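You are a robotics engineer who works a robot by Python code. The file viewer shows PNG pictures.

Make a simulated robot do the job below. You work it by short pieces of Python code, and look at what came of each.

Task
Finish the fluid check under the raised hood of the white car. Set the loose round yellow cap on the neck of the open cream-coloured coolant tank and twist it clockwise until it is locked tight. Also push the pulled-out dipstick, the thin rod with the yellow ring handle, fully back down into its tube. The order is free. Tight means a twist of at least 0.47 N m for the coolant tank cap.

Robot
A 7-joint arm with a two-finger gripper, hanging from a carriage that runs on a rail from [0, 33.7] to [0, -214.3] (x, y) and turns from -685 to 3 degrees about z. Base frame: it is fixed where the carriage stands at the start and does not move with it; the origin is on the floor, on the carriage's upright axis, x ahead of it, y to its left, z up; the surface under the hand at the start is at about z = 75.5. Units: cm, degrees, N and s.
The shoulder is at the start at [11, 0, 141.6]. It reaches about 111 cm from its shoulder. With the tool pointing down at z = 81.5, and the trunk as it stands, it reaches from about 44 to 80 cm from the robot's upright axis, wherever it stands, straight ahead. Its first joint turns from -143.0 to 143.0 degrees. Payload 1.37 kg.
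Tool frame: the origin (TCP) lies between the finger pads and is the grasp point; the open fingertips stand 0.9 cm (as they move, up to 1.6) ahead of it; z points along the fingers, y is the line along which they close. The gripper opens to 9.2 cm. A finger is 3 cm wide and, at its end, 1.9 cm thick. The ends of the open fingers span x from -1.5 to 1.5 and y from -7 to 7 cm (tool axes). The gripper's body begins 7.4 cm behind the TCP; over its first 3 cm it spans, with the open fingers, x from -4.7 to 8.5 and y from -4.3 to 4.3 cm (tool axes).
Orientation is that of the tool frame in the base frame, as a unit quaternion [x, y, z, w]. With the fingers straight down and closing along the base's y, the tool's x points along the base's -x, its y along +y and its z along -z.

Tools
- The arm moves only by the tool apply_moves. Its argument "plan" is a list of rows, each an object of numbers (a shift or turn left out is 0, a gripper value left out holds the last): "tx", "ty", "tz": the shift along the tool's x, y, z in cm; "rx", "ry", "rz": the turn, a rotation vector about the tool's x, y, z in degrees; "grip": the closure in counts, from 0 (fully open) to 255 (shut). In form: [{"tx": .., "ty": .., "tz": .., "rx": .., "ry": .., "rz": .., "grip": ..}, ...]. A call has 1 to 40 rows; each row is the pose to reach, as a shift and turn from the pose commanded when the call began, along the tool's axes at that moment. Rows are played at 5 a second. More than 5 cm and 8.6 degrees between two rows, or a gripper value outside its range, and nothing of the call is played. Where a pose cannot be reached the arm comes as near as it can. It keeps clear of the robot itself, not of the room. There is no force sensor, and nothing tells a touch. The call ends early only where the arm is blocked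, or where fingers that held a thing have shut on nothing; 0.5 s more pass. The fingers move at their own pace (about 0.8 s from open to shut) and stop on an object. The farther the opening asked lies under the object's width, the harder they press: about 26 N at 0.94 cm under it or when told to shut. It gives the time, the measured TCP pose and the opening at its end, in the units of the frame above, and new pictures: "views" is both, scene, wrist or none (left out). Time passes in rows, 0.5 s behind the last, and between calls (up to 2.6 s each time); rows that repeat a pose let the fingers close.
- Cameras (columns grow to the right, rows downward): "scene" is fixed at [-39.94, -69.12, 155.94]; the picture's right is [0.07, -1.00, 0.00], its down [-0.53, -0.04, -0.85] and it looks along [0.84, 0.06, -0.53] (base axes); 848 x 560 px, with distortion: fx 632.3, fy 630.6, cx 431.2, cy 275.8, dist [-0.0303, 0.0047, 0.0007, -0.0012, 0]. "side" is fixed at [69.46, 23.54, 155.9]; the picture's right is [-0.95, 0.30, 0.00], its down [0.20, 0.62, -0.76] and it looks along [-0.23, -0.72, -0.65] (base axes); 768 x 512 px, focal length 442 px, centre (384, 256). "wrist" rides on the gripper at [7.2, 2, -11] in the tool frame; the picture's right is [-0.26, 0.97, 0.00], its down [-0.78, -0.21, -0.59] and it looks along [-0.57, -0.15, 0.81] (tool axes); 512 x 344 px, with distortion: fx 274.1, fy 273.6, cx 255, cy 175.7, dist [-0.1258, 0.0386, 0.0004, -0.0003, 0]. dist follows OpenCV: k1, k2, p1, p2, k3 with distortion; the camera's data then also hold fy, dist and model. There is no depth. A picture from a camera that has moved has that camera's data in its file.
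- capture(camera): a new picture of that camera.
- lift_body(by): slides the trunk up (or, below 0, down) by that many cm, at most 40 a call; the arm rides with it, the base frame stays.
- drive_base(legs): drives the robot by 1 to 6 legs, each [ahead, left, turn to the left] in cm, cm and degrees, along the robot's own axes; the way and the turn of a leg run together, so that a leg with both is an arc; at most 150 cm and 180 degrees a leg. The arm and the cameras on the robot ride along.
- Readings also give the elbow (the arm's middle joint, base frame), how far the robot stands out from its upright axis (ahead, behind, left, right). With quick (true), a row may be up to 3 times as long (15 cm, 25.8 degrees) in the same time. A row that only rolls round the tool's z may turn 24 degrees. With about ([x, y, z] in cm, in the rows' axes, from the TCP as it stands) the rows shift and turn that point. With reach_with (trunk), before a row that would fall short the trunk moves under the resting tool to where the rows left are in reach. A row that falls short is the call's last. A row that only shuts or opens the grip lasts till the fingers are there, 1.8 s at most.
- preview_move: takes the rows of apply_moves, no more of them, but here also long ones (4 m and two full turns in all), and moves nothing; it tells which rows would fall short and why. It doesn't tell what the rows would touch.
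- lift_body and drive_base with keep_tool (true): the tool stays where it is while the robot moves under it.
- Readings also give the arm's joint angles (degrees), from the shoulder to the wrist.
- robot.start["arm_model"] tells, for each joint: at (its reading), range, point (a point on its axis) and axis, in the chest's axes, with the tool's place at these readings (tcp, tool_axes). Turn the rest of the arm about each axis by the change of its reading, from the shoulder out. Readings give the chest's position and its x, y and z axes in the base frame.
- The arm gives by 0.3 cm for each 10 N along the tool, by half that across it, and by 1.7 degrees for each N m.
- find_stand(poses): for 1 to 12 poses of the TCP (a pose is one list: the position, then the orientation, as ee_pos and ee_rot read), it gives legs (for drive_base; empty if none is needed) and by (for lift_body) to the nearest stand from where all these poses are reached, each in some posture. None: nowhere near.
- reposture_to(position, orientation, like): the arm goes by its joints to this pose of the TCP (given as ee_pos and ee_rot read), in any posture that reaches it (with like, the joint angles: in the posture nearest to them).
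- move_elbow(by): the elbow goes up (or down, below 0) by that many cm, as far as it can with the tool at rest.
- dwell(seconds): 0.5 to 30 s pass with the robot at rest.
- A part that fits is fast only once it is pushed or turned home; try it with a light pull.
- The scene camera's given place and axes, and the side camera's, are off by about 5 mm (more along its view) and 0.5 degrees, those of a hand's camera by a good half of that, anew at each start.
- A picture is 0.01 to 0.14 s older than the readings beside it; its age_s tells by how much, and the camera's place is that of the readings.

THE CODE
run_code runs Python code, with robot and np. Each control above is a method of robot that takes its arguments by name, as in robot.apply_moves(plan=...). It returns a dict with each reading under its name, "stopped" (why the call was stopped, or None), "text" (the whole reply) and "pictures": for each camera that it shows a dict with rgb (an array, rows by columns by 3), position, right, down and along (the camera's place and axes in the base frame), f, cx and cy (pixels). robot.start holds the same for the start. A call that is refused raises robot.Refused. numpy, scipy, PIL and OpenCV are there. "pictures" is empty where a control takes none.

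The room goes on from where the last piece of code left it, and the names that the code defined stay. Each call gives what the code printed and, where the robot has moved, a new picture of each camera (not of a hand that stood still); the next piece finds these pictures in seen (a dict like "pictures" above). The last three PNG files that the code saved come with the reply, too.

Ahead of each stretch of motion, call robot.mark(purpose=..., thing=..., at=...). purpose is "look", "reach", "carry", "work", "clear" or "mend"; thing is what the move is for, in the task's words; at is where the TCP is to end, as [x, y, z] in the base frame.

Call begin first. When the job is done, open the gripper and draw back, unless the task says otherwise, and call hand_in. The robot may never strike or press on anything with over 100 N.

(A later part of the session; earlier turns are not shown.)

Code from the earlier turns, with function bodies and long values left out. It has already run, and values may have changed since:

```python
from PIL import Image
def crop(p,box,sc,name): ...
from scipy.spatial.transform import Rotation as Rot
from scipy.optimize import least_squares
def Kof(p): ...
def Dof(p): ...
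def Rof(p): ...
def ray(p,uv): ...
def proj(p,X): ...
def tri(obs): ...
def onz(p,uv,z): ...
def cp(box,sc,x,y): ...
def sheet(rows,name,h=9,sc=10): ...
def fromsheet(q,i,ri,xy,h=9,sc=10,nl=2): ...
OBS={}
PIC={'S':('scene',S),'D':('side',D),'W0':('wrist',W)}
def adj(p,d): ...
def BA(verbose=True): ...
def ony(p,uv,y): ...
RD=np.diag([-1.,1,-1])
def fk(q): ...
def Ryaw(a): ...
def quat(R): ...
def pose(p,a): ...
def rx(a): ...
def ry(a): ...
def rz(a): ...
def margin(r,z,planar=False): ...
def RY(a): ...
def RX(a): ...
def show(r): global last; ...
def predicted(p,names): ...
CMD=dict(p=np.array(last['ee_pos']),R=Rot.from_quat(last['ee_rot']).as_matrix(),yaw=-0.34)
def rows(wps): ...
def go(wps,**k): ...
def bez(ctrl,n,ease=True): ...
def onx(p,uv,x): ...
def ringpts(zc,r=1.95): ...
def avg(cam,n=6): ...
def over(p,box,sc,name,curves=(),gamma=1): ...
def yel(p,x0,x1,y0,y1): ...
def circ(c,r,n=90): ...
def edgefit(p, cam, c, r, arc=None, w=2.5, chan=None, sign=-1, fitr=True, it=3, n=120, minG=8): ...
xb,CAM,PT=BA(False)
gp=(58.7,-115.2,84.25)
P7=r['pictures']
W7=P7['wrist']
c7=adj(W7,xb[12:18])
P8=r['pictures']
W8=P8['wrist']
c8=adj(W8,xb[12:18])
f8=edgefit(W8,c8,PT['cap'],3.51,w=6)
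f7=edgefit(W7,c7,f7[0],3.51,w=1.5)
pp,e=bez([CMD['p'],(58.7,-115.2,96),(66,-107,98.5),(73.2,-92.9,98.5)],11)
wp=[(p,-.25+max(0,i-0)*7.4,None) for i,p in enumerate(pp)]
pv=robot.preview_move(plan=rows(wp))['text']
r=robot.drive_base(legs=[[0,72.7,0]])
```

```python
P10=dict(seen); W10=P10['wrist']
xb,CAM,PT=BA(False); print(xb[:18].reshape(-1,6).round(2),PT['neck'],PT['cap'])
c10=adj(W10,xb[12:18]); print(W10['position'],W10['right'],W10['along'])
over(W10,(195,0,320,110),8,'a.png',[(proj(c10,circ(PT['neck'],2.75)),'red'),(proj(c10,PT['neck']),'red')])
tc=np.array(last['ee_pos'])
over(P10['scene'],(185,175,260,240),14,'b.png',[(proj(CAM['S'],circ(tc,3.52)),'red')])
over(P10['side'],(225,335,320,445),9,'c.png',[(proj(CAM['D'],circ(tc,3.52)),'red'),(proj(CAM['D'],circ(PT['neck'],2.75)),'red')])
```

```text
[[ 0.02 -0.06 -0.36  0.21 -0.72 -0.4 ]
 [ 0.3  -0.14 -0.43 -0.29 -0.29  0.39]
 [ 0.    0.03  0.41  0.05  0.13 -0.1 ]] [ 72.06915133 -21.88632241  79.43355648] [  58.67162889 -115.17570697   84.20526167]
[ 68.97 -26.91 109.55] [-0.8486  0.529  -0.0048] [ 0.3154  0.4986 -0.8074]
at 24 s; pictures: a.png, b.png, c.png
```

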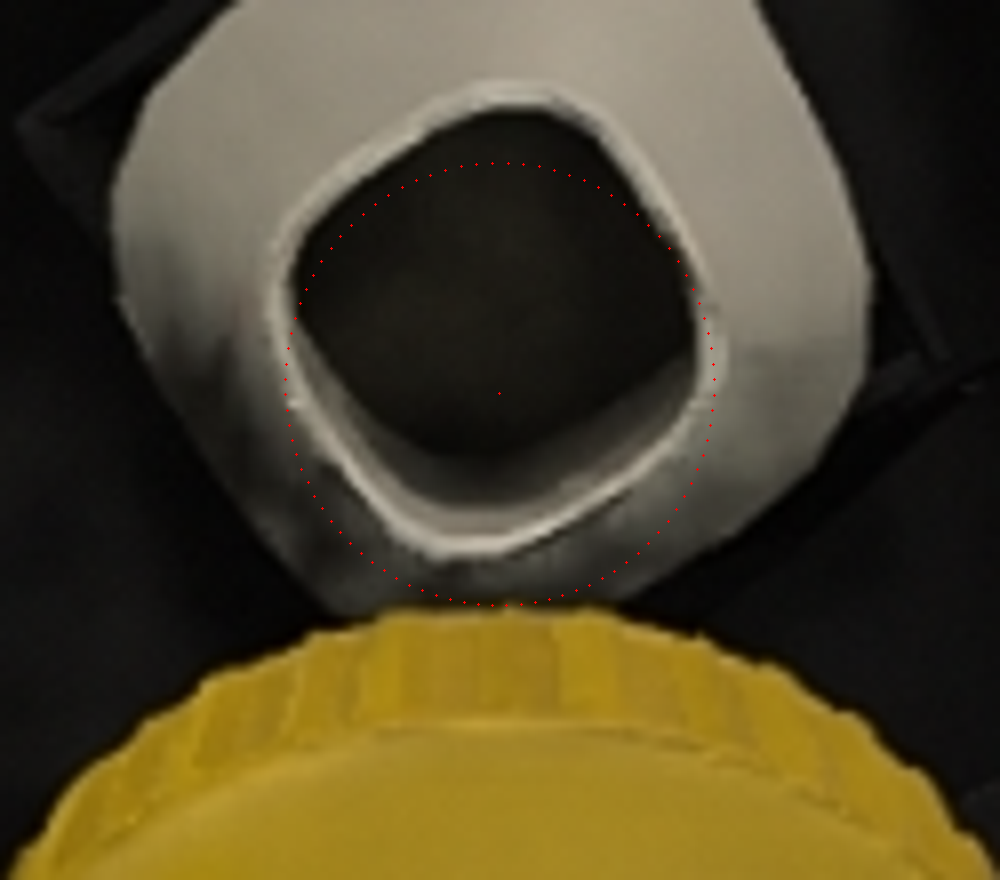

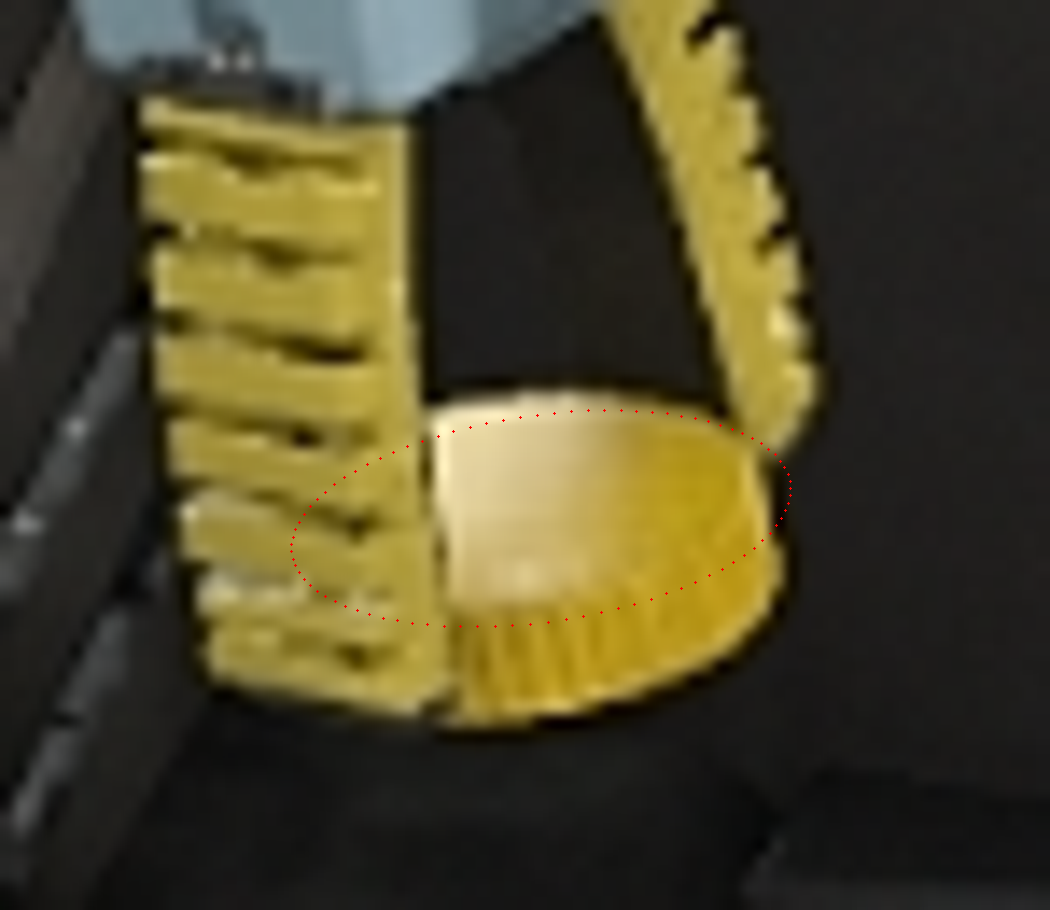

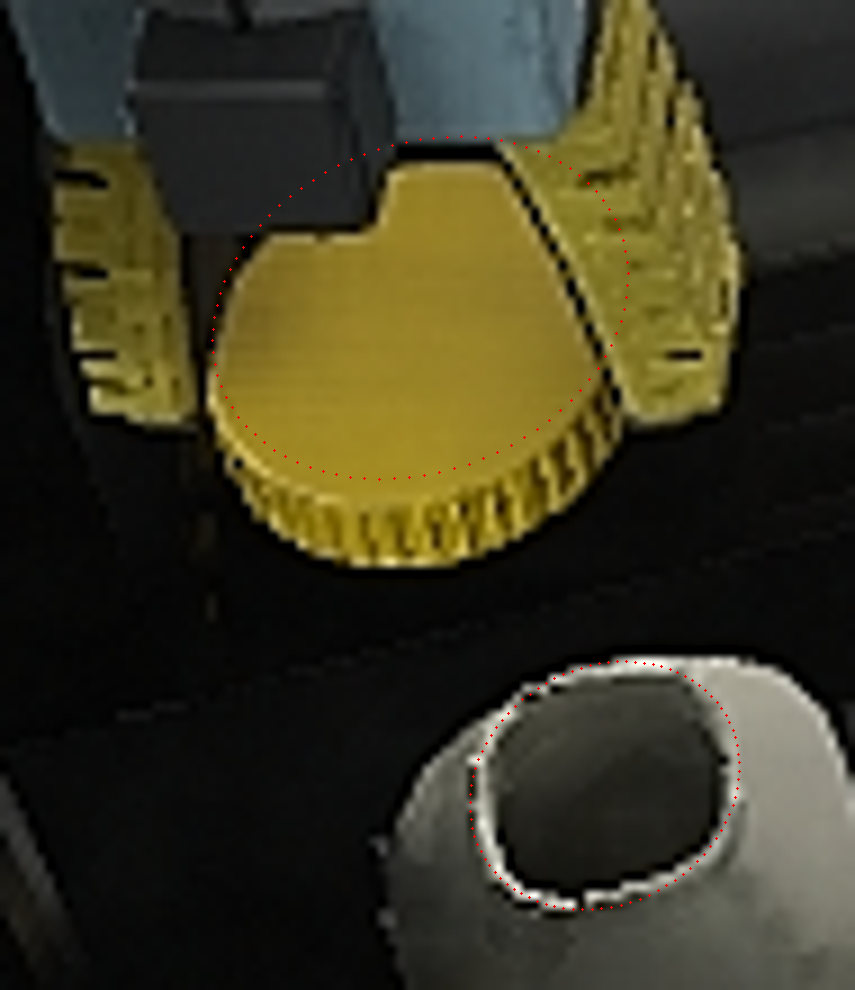

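```python
def sq(c,a,m,n=120,rot=0):
    t=np.linspace(0,2*np.pi,n,endpoint=False); rr=a/(np.abs(np.cos(t-rot))**m+np.abs(np.sin(t-rot))**m)**(1/m)
    return np.array(c)+np.c_[rr*np.cos(t),rr*np.sin(t),0*t]
# rim ridge points in the wrist picture
rim=[(500,93),(550,96),(600,126),(640,175),(680,240),(708,305),(712,360),(697,412),(655,460),(590,503),(520,537),(470,547),(420,537),(380,503),(335,442),(298,380),(279,310),(287,245),(325,192),(385,149),(445,113)]
X=np.array([onz(c10,cp((195,0),8,*q),79.43) for q in rim])
def fsq(x):
    d=X[:,:2]-x[:2]; t=np.arctan2(d[:,1],d[:,0]); return np.hypot(*d.T)-x[2]/(np.abs(np.cos(t-x[4]))**x[3]+np.abs(np.sin(t-x[4]))**x[3])**(1/x[3])
o=least_squares(fsq,[72,-22,2.6,2.8,0]); print('neck by wrist',o.x.round(3),np.abs(o.fun).max()); NK=o.x
# cap in the same wrist picture (same camera-relative height as at the grasp)
c8=adj(W8,xb[12:18]); f8=edgefit(W8,c8,f7[0],3.51,w=1.5); capcam=Rof(c8)@(f8[0]-c8['position']); print(f8[:3])
cap10=c10['position']+Rof(c10).T@capcam; f10=edgefit(W10,c10,cap10,3.51,w=1.5,minG=4); print('cap by wrist',cap10,f10[:3])
print('wrist: neck-cap',NK[:2]-cap10[:2])
fS=edgefit(P10['scene'],CAM['S'],(73.3,-19.95,98.5),3.52,fitr=False,w=1.5,arc=lambda a:a>165 or a<45)
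fD=edgefit(P10['side'],CAM['D'],(73.3,-19.95,98.5),3.52,fitr=False,w=1.5,arc=lambda a:a<150 or a>335)
print(fS[:3],fD[:3])
uS,uD=proj(CAM['S'],fS[0])[0],proj(CAM['D'],fD[0])[0]
cT=tri([(CAM['S'],uS),(CAM['D'],uD)]); print('fixed: cap',cT,'neck-cap',PT['neck']-cT[0])
over(P10['scene'],(185,190,285,320),8,'b.png',[(proj(CAM['S'],circ(fS[0],3.52)),'red'),(proj(CAM['S'],sq(PT['neck'],NK[2],NK[3],60)),'red')])
over(P10['side'],(225,335,320,445),9,'c.png',[(proj(CAM['D'],circ(fD[0],3.52)),'red'),(proj(CAM['D'],sq(PT['neck'],NK[2],NK[3],60)),'red')])
```

```text
neck by wrist [ 7.1696e+01 -2.2583e+01  2.5080e+00  2.9340e+00 -1.4000e-02] 0.030540616221173433
(array([  58.64956157, -115.15009185,   84.22400461]), np.float64(3.519272785962931), 0.009553401876148282)
cap by wrist [ 72.84213309 -20.63967978  98.37234506] (array([ 72.86880665, -20.63234187,  98.37234506]), np.float64(3.489266055805722), 0.013117625747822492)
wrist: neck-cap [-1.14580142 -1.94352307]
(array([ 73.21117784, -19.99384215,  98.5       ]), 3.52, 0.04997619230780748) (array([ 73.18983161, -19.83261574,  98.5       ]), 3.52, 0.0424054481909355)
fixed: cap (array([ 73.23, -19.94,  98.44]), [0.06, 0.06]) neck-cap [ -1.16084867  -1.94632241 -19.00644352]
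at 24 s; pictures: b.png, c.png
```

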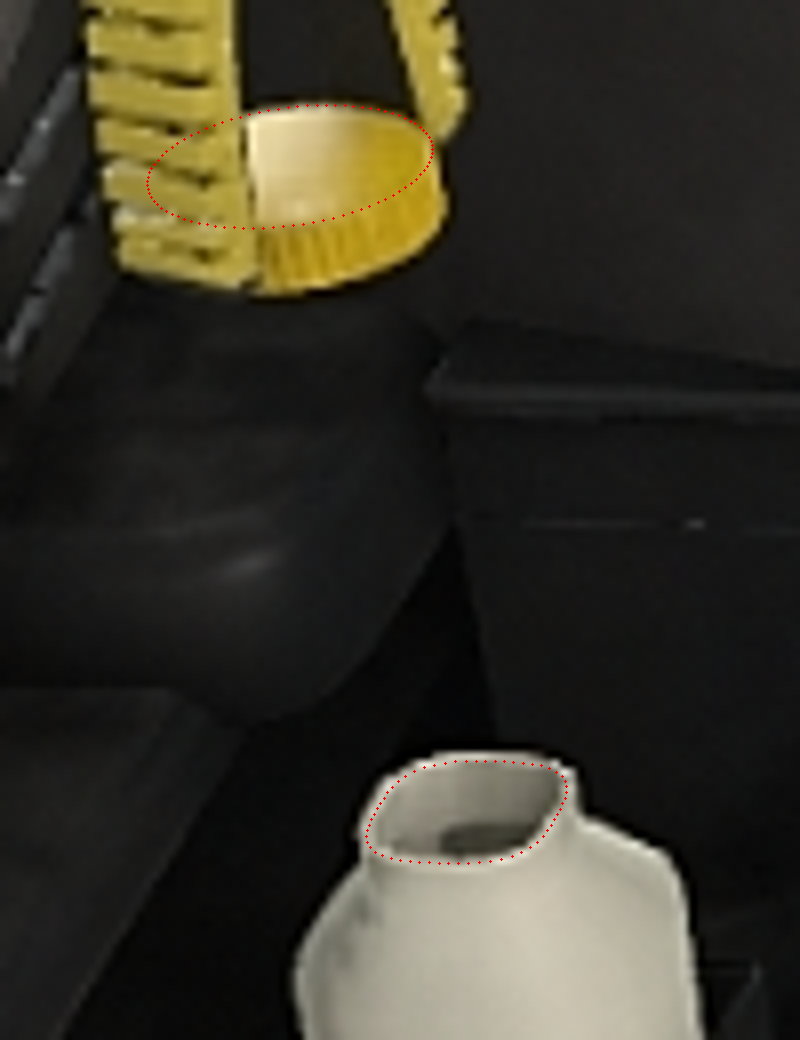

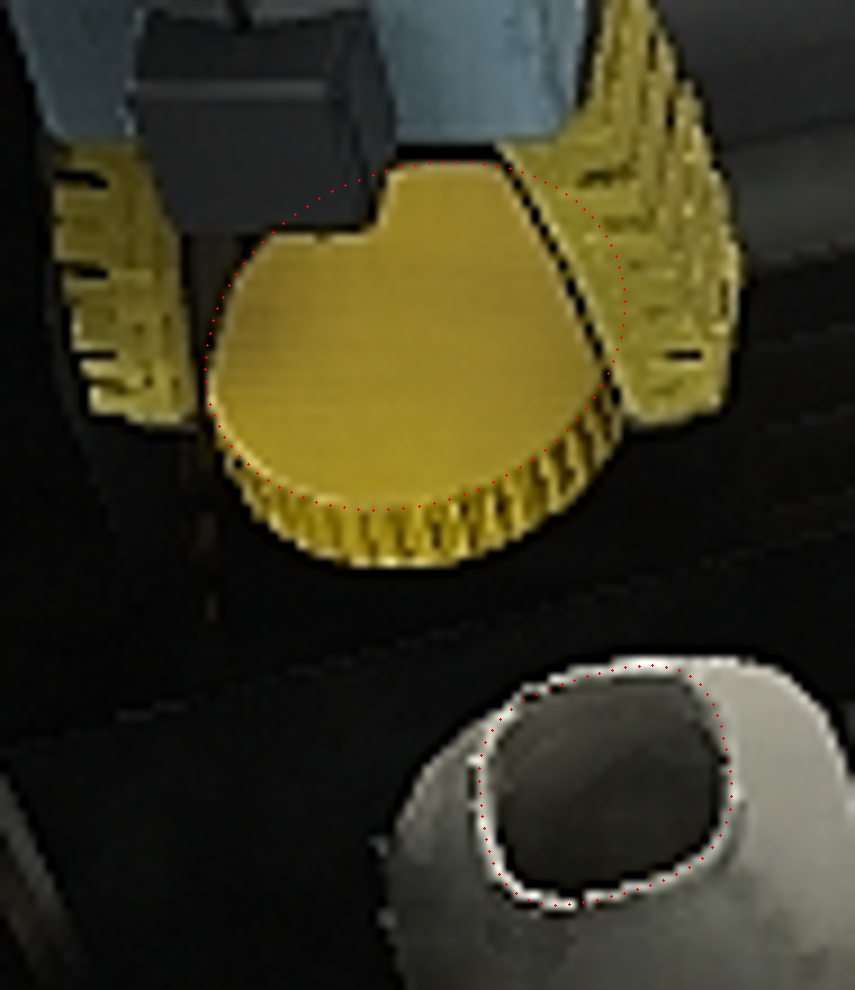

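```python
CMD.update(p=np.array([73.23,-19.94,98.45]),R=Ryaw(73.6),yaw=73.6)
nx,ny=72.08,-21.885
pp,e=bez([CMD['p'],(nx,ny,94),(nx,ny,90),(nx,ny,81.9)],9)
wp=[(p,min(130,73.6+7.1*(i+1)),None) for i,p in enumerate(pp)]
pv=robot.preview_move(plan=rows(wp+[((nx,ny,79.5),130,None)]))['text']; print(pv); assert 'every row' in pv
robot.mark(purpose='carry',thing='yellow cap',at=[nx,ny,81.9])
r=go(wp,views='both')
```

```text
every row is in reach
t 26.1 pos [71.98, -22.57, 82.06] yaw 129.59 tilt [0.05 0.1 ] w 6.64 q [-0.9, 28.9, 16.9, -4.3, 1.9, -23.3, -164.0] chest [0.07, 5.69, 133.45] stop None
at 26 s; pictures: scene, wrist, side
```

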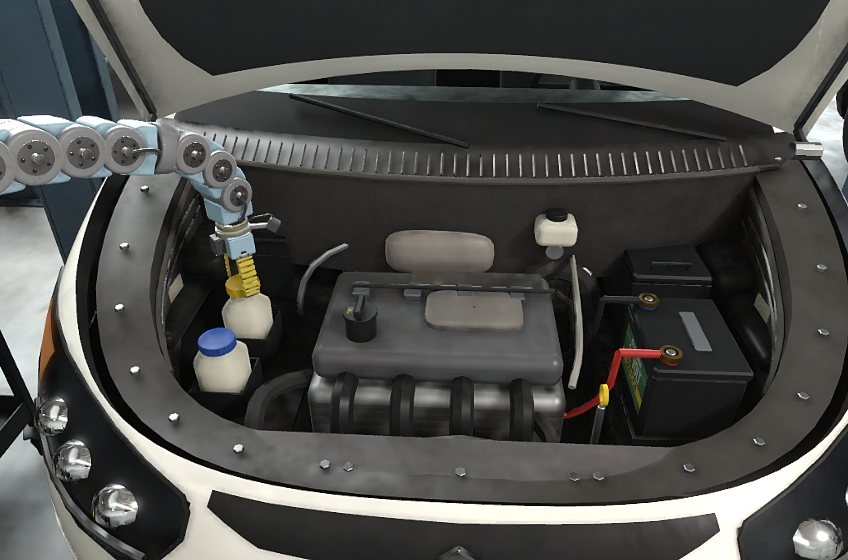

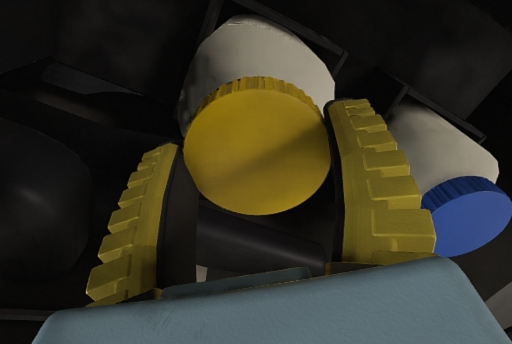

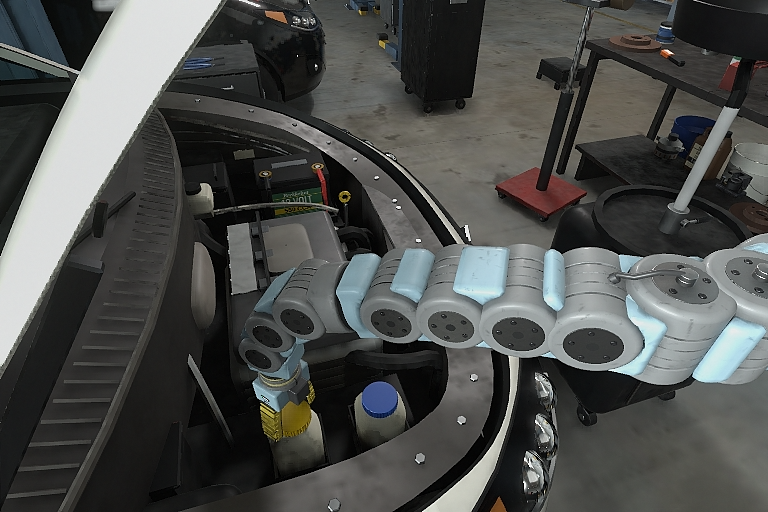

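```python
P11=dict(seen)
def capview(P,c,g=1):
    c=np.array(c,float)
    over(P['scene'],(208,255,278,325),13,'b.png',[(proj(CAM['S'],circ(c,3.52)),'red'),(proj(CAM['S'],circ(c-[0,0,1.65],3.52)),'cyan')],g)
    over(P['side'],(255,385,330,465),12,'c.png',[(proj(CAM['D'],circ(c,3.52)),'red'),(proj(CAM['D'],circ(c-[0,0,1.65],3.52)),'cyan')],g)
capview(P11,CMD['p']); print(P11['wrist']['position'])
```

```text
[ 75.06 -29.31  93.1 ]
at 26 s; pictures: b.png, c.png
```

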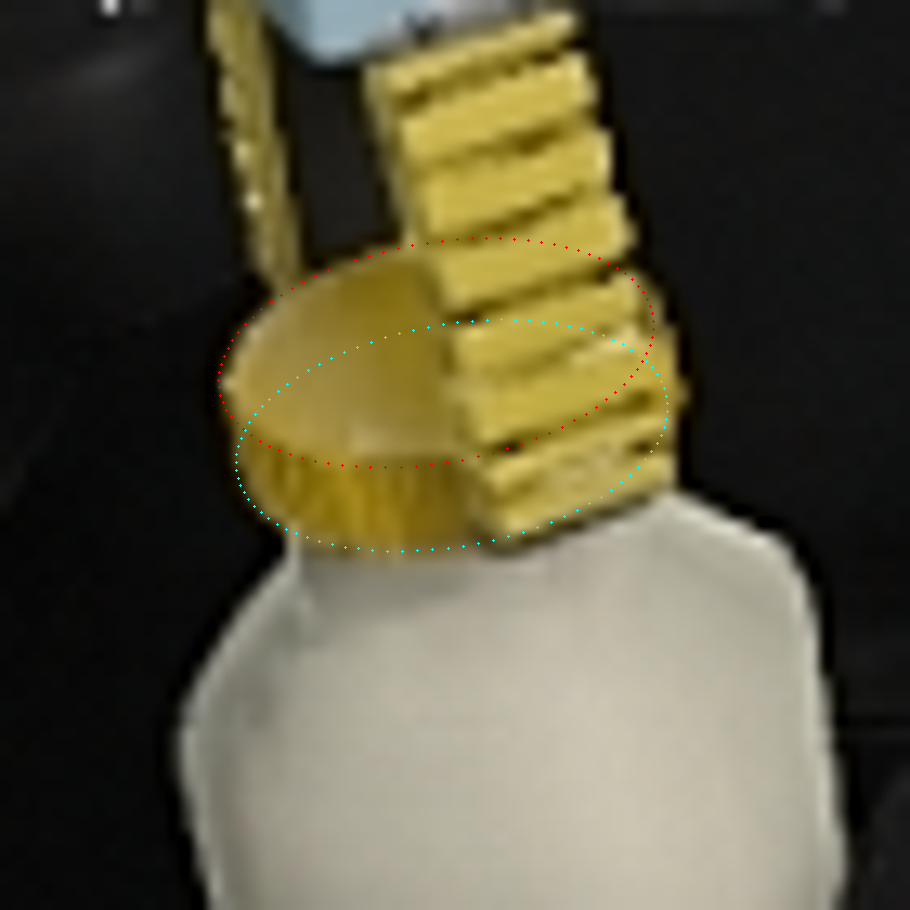

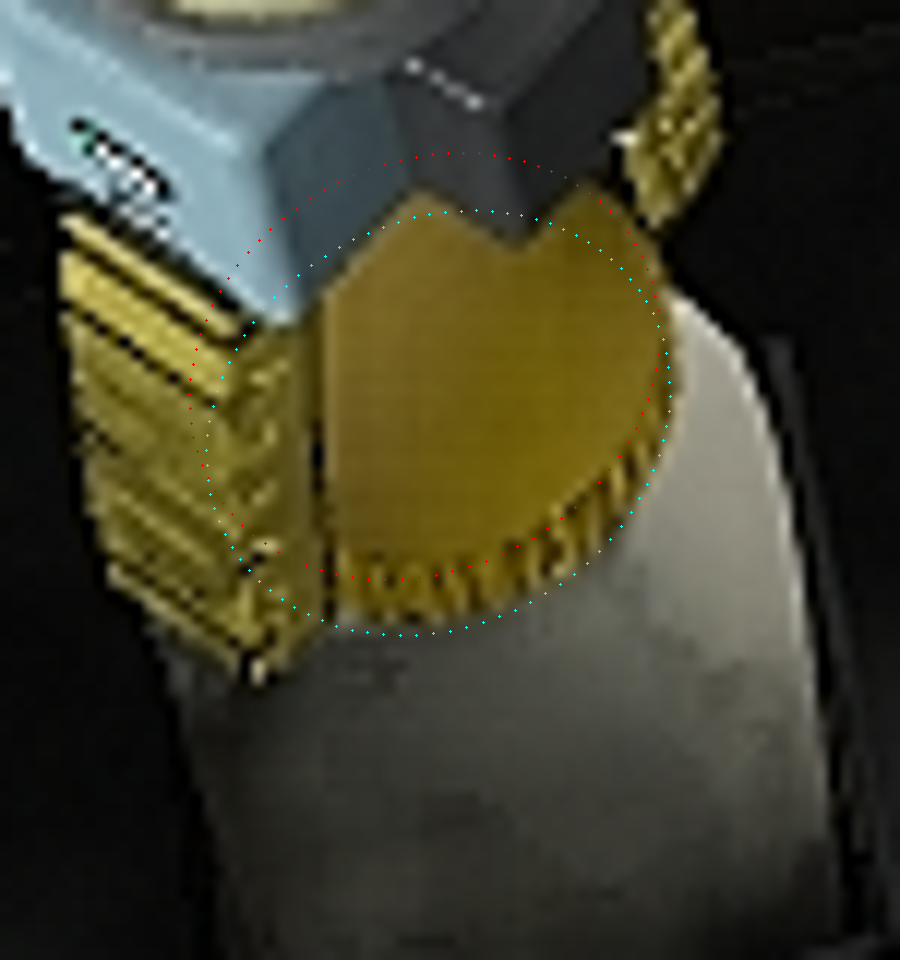

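```python
nx,ny=72.08+.09,-21.885+.16
robot.mark(purpose='carry',thing='yellow cap',at=[nx,ny,80.2])
r=go([((nx,ny,z),130,None) for z in (81.5,81.0,80.5,80.2)],views='both'); P12=r['pictures']
def camtcp(p):
    R=Rot.from_quat(last['ee_rot']).as_matrix(); return (p['position']-R@np.array([7.2,2,-11.05])).round(2)
def capinhand(p):
    c=adj(p,xb[12:18]); c0=c['position']+Rof(c).T@capcam; f=edgefit(p,c,c0,3.5,w=2,minG=3)
    R=Rot.from_quat(last['ee_rot']).as_matrix(); return (R.T@(f[0]-c0)).round(2),round(f[1],3),round(f[2],3)
print(camtcp(P12['wrist']),capinhand(P12['wrist']))
P12['side']=robot.capture(camera='side')['pictures']['side']
capview(P12,(72.08,-21.885,80.2))
```

```text
t 27.4 pos [72.01, -22.17, 80.15] yaw 129.69 tilt [-0.31  0.15] w 6.59 q [0.7, 27.7, 15.6, -3.6, 3.8, -23.2, -163.2] chest [0.06, 5.7, 133.44] stop None
[ 71.98 -22.23  80.1 ] (array([-0., -0.,  0.]), np.float64(3.501), 0.008)
at 27 s; pictures: scene, wrist, side, b.png, c.png
```

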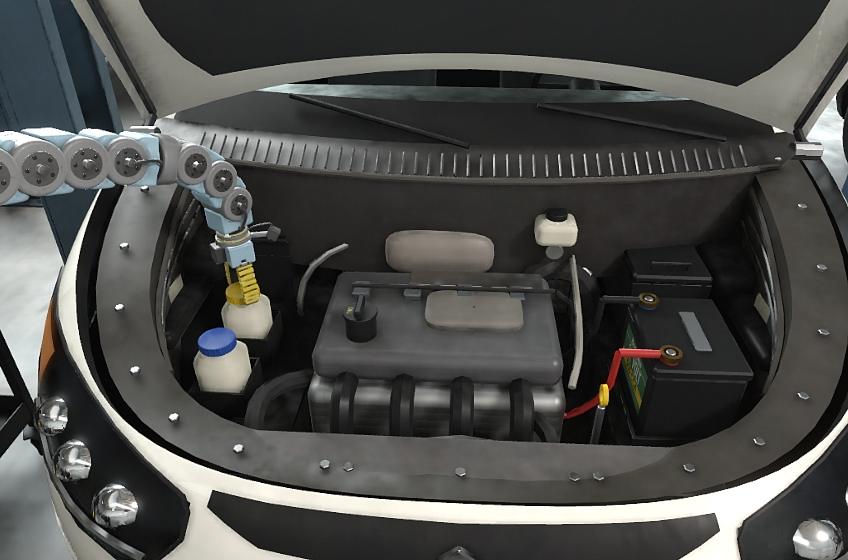

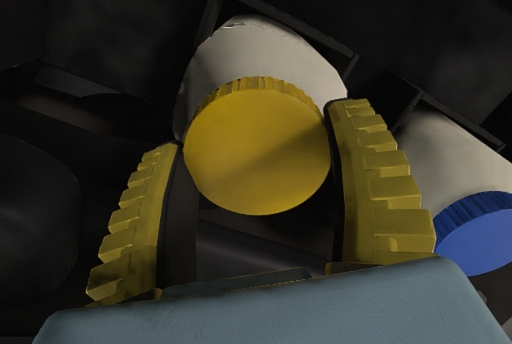

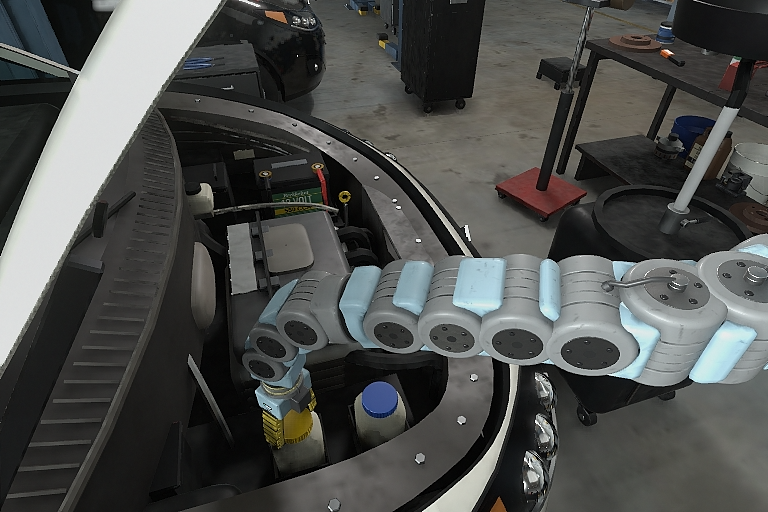

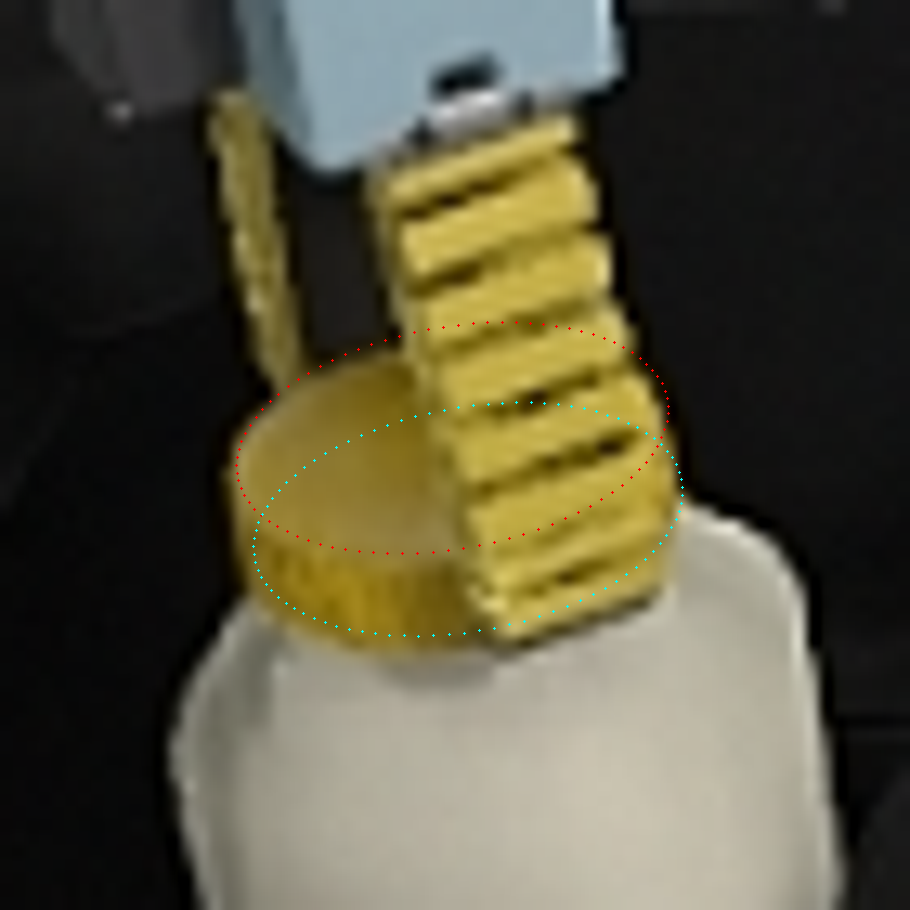

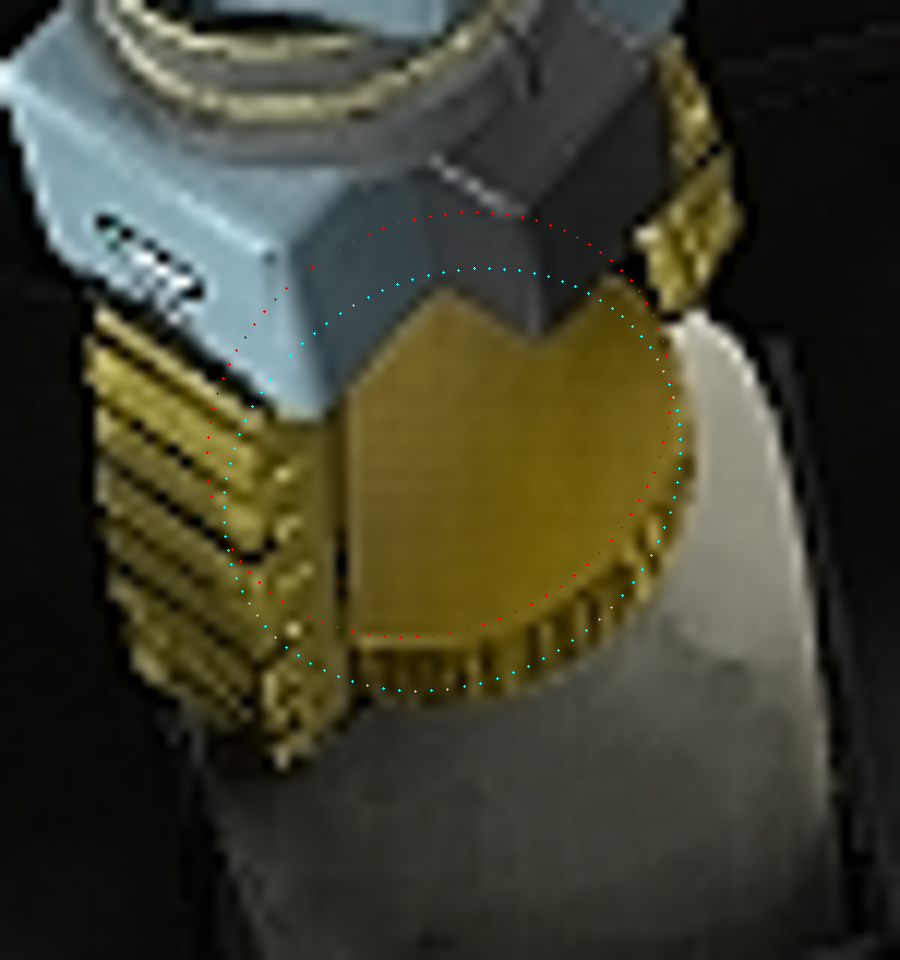

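```python
def pair(pa,pb,box,sc,name):
    a=Image.fromarray(pa['rgb']).convert('L').crop(box);b=Image.fromarray(pb['rgb']).convert('L').crop(box)
    sz=(a.width*sc,a.height*sc); f=lambda v:int(255*(v/255)**.6); a=a.point(f).resize(sz,Image.BICUBIC);b=b.point(f).resize(sz,Image.BICUBIC)
    Image.merge('RGB',(a,b,b)).save(name)
P12=dict(seen)
pair(P10['scene'],P12['scene'],(208,270,295,370),10,'a.png')
pair(P10['side'],P12['side'],(255,395,340,490),10,'b.png')
over(P12['wrist'],(140,0,512,300),3,'c.png',gamma=.6)
def capfix(P,c,aS,aD):
    fS=edgefit(P['scene'],CAM['S'],c,3.52,fitr=False,w=1.5,arc=aS,minG=4); fD=edgefit(P['side'],CAM['D'],c,3.52,fitr=False,w=1.5,arc=aD,minG=4)
    return tri([(CAM['S'],proj(CAM['S'],fS[0])[0]),(CAM['D'],proj(CAM['D'],fD[0])[0])])
print(capfix(P11,(71.95,-22.05,81.9),lambda a:0<a<170,lambda a:80<a<200))
print(capfix(P12,(71.9,-21.8,80),lambda a:0<a<170,lambda a:80<a<200))
print(PT['blue'],PT['neck'])
```

```text
(array([ 71.94, -22.02,  82.01]), [0.02, 0.02])
(array([ 71.81, -21.76,  80.09]), [0.01, 0.01])
[ 55.0270969  -21.89984925  79.65679042] [ 72.06915133 -21.88632241  79.43355648]
at 27 s; pictures: a.png, b.png, c.png
```

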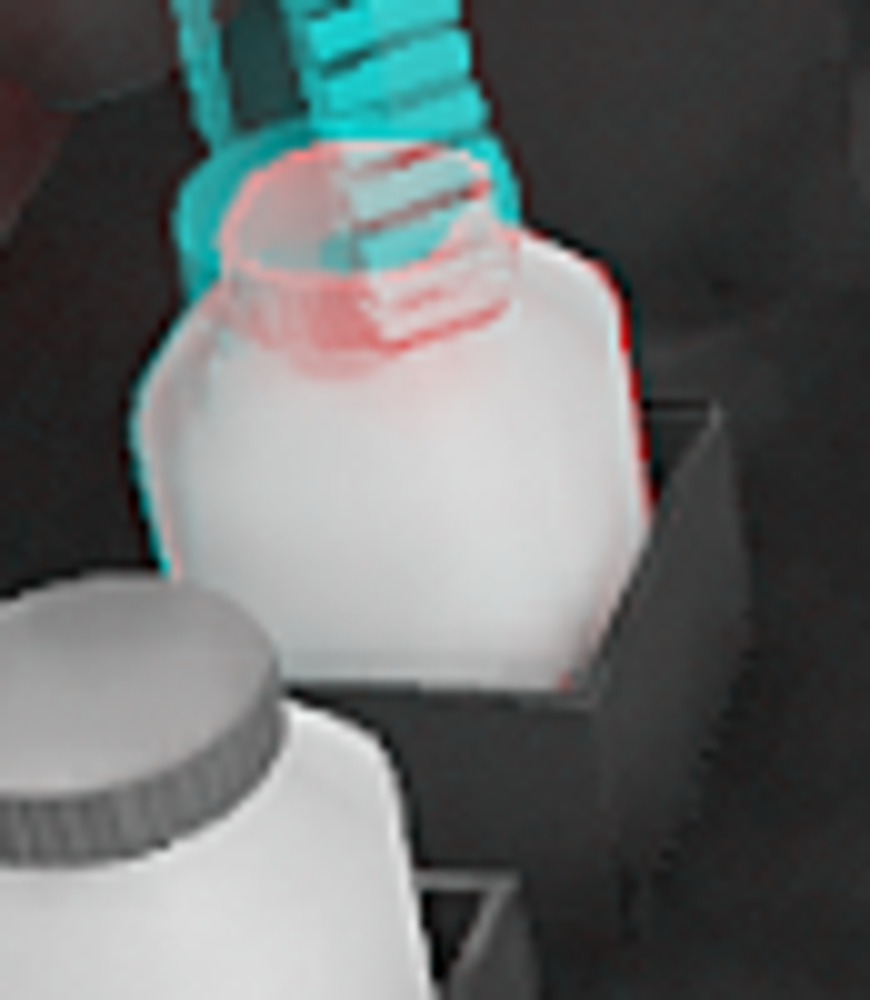

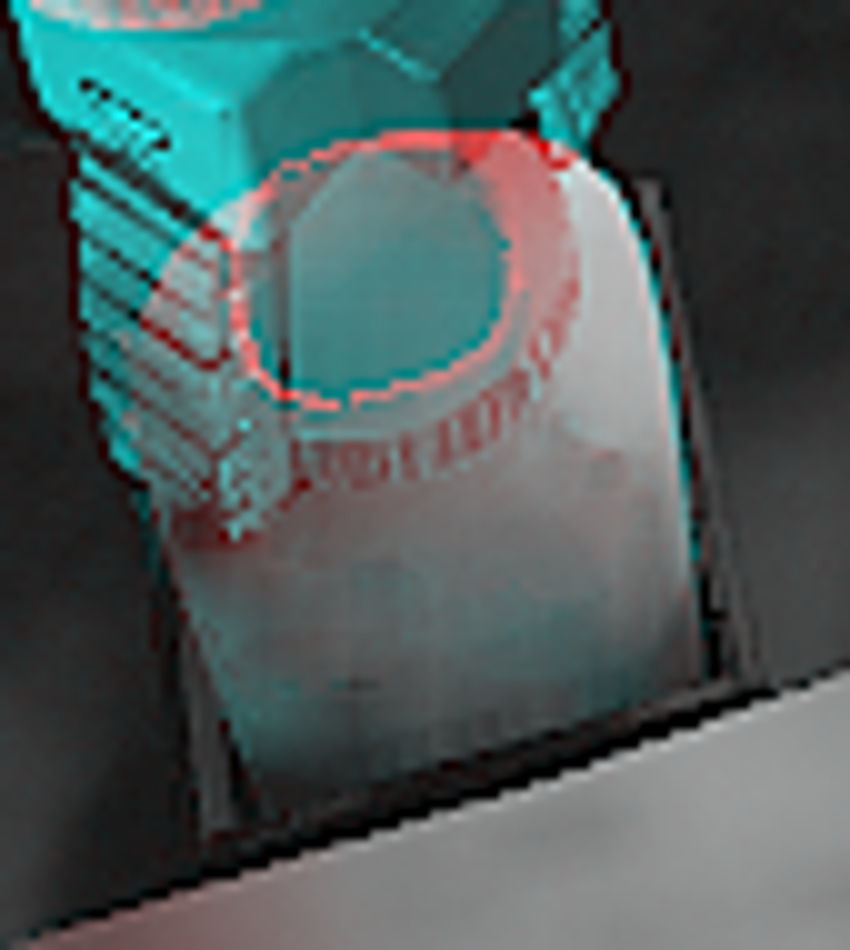

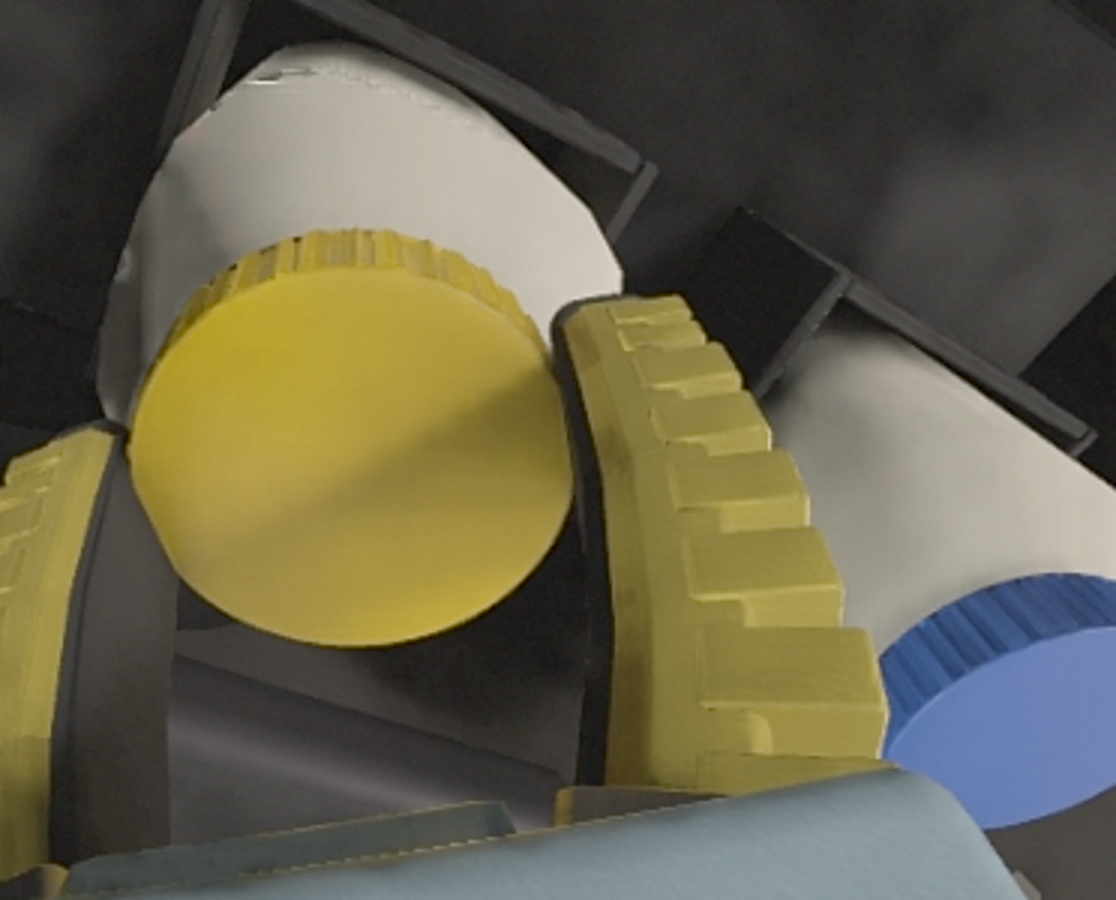

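```python
nx,ny=nx+.12,ny-.06
robot.mark(purpose='work',thing='yellow cap',at=[nx,ny,79.75])
wp=[((nx,ny,79.75),124,None)]+[((nx,ny,79.75),a,None) for a in np.linspace(124,-50,10)[1:]]
r=go(wp,views='both'); P13=r['pictures']; P13['side']=robot.capture(camera='side')['pictures']['side']
def report(P):
    R=Rot.from_quat(last['ee_rot']).as_matrix()@RD.T; y=np.degrees(np.arctan2(R[1,0],R[0,0]))
    rr=P['wrist']['right']; y2=np.degrees(np.arctan2(rr[1],rr[0]))-74.85
    w=lambda a:round((a+180)%360-180,2)
    print('cmd yaw',CMD['yaw'],'lag',w(y-CMD['yaw']+.38),w(y2-CMD['yaw']+.38),camtcp(P['wrist']),capinhand(P['wrist']))
    pair(P10['side'],P['side'],(255,395,340,490),9,'a.png')
    pair(P10['scene'],P['scene'],(208,270,295,370),9,'b.png')
    pair(P12['wrist'],P['wrist'],(160,50,370,230),4,'c.png')
report(P13)
```

```text
t 29.9 pos [72.17, -22.14, 79.88] yaw -49.65 tilt [0.05 0.1 ] w 6.67 q [-0.5, 26.5, 16.0, -1.8, 5.8, -24.7, 16.2] chest [0.09, 5.78, 133.49] stop None
cmd yaw -50.0 lag 0.73 0.72 [ 71.99 -22.17  79.92] (array([-0.01,  0.01, -0.  ]), np.float64(3.492), 0.015)
at 30 s; pictures: scene, wrist, side, a.png, b.png, c.png
```

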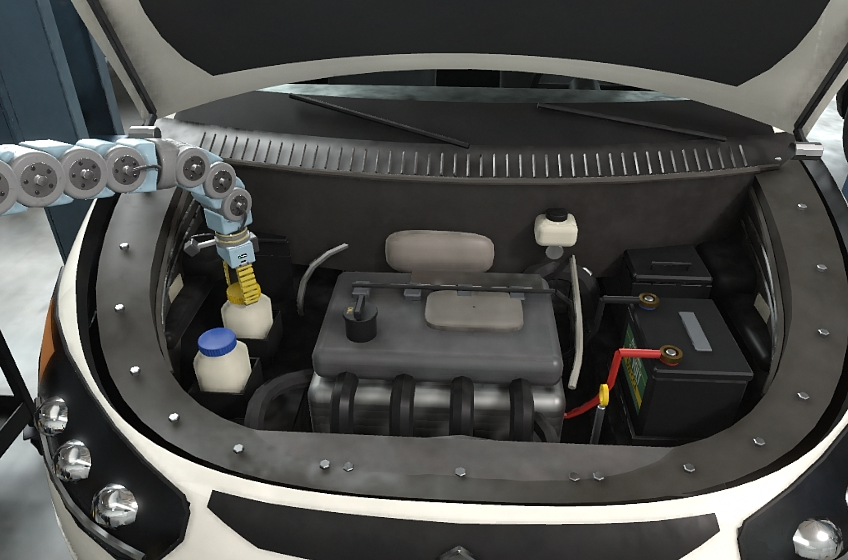

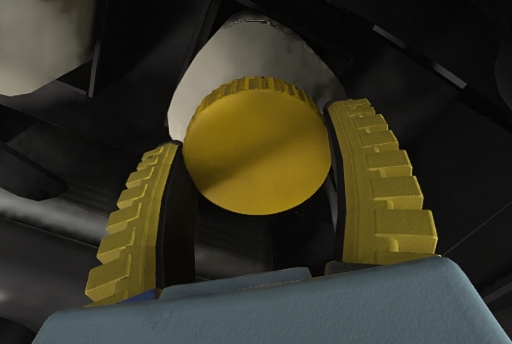

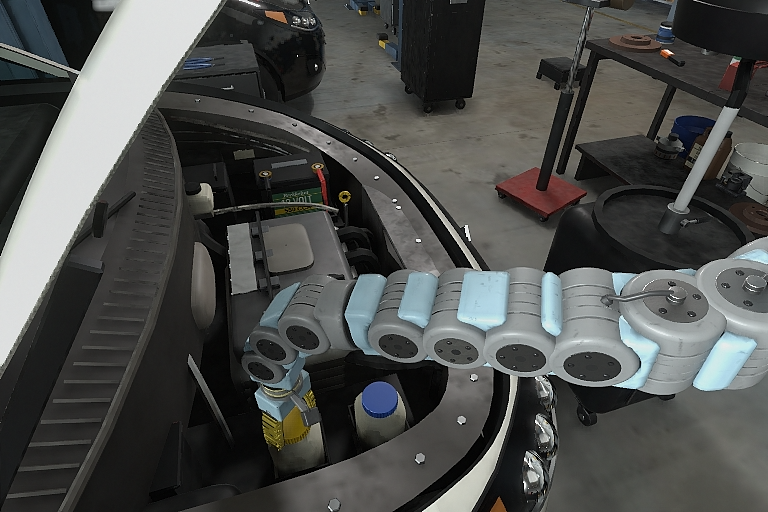

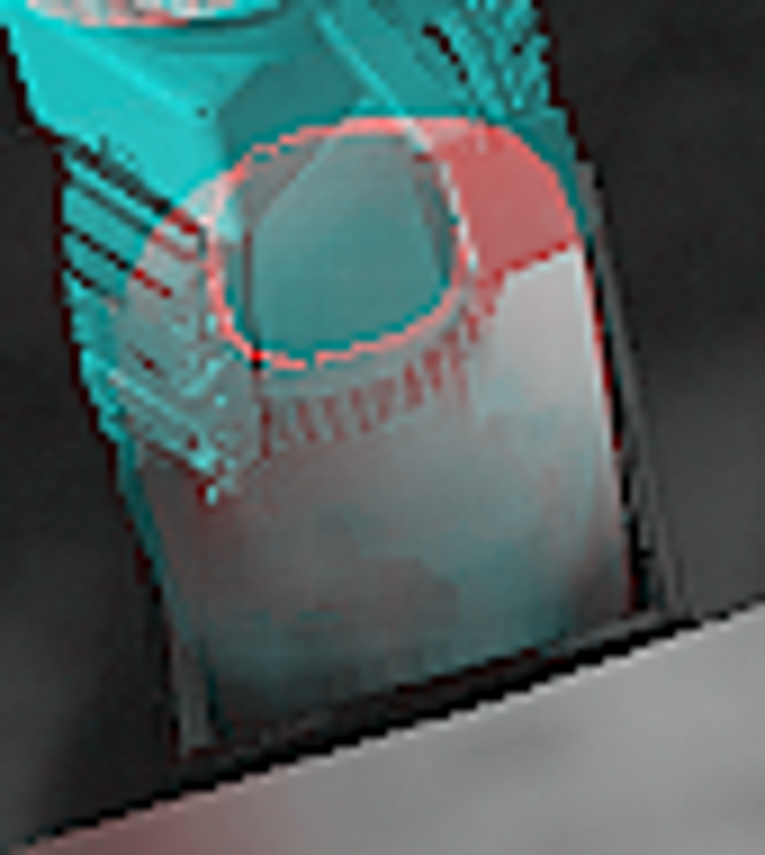

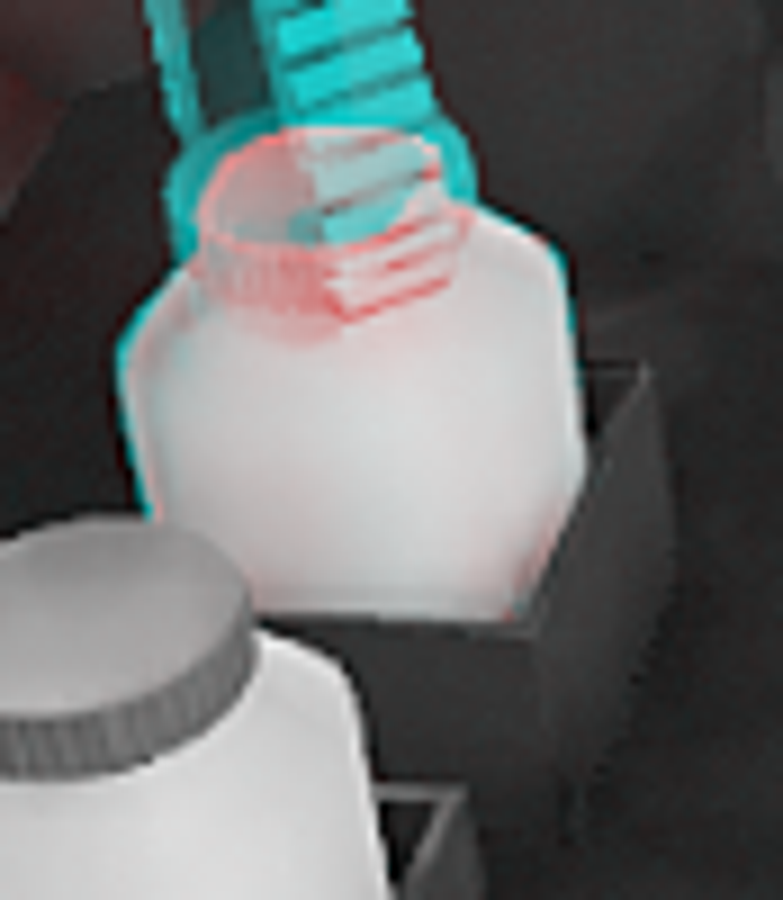

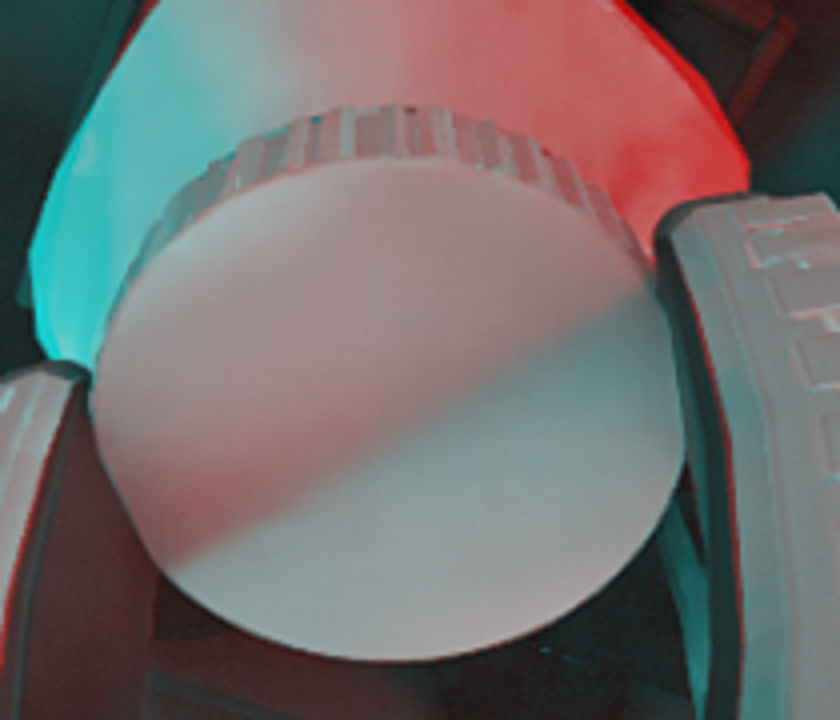

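```python
robot.mark(purpose='work',thing='yellow cap',at=[nx,ny,79.6])
ny-=.05
wp=[((nx,ny,79.6),a,None) for a in (-58,-79,-100,-120,-140)]
r=go(wp,views='both'); P14=r['pictures']; P14['side']=robot.capture(camera='side')['pictures']['side']; report(P14)
```

```text
t 31.5 pos [71.75, -22.55, 79.42] yaw -138.06 tilt [-0.07 -0.15] w 7.02 q [0.2, 26.4, 15.8, -1.8, 6.1, -24.5, 104.3] chest [-0.07, 5.72, 133.37] stop None
cmd yaw -140 lag 2.32 2.26 [ 71.73 -22.44  79.39] (array([ 0.2 , -0.06,  0.  ]), np.float64(3.551), 0.028)
at 31 s; pictures: scene, wrist, side, a.png, b.png, c.png
```

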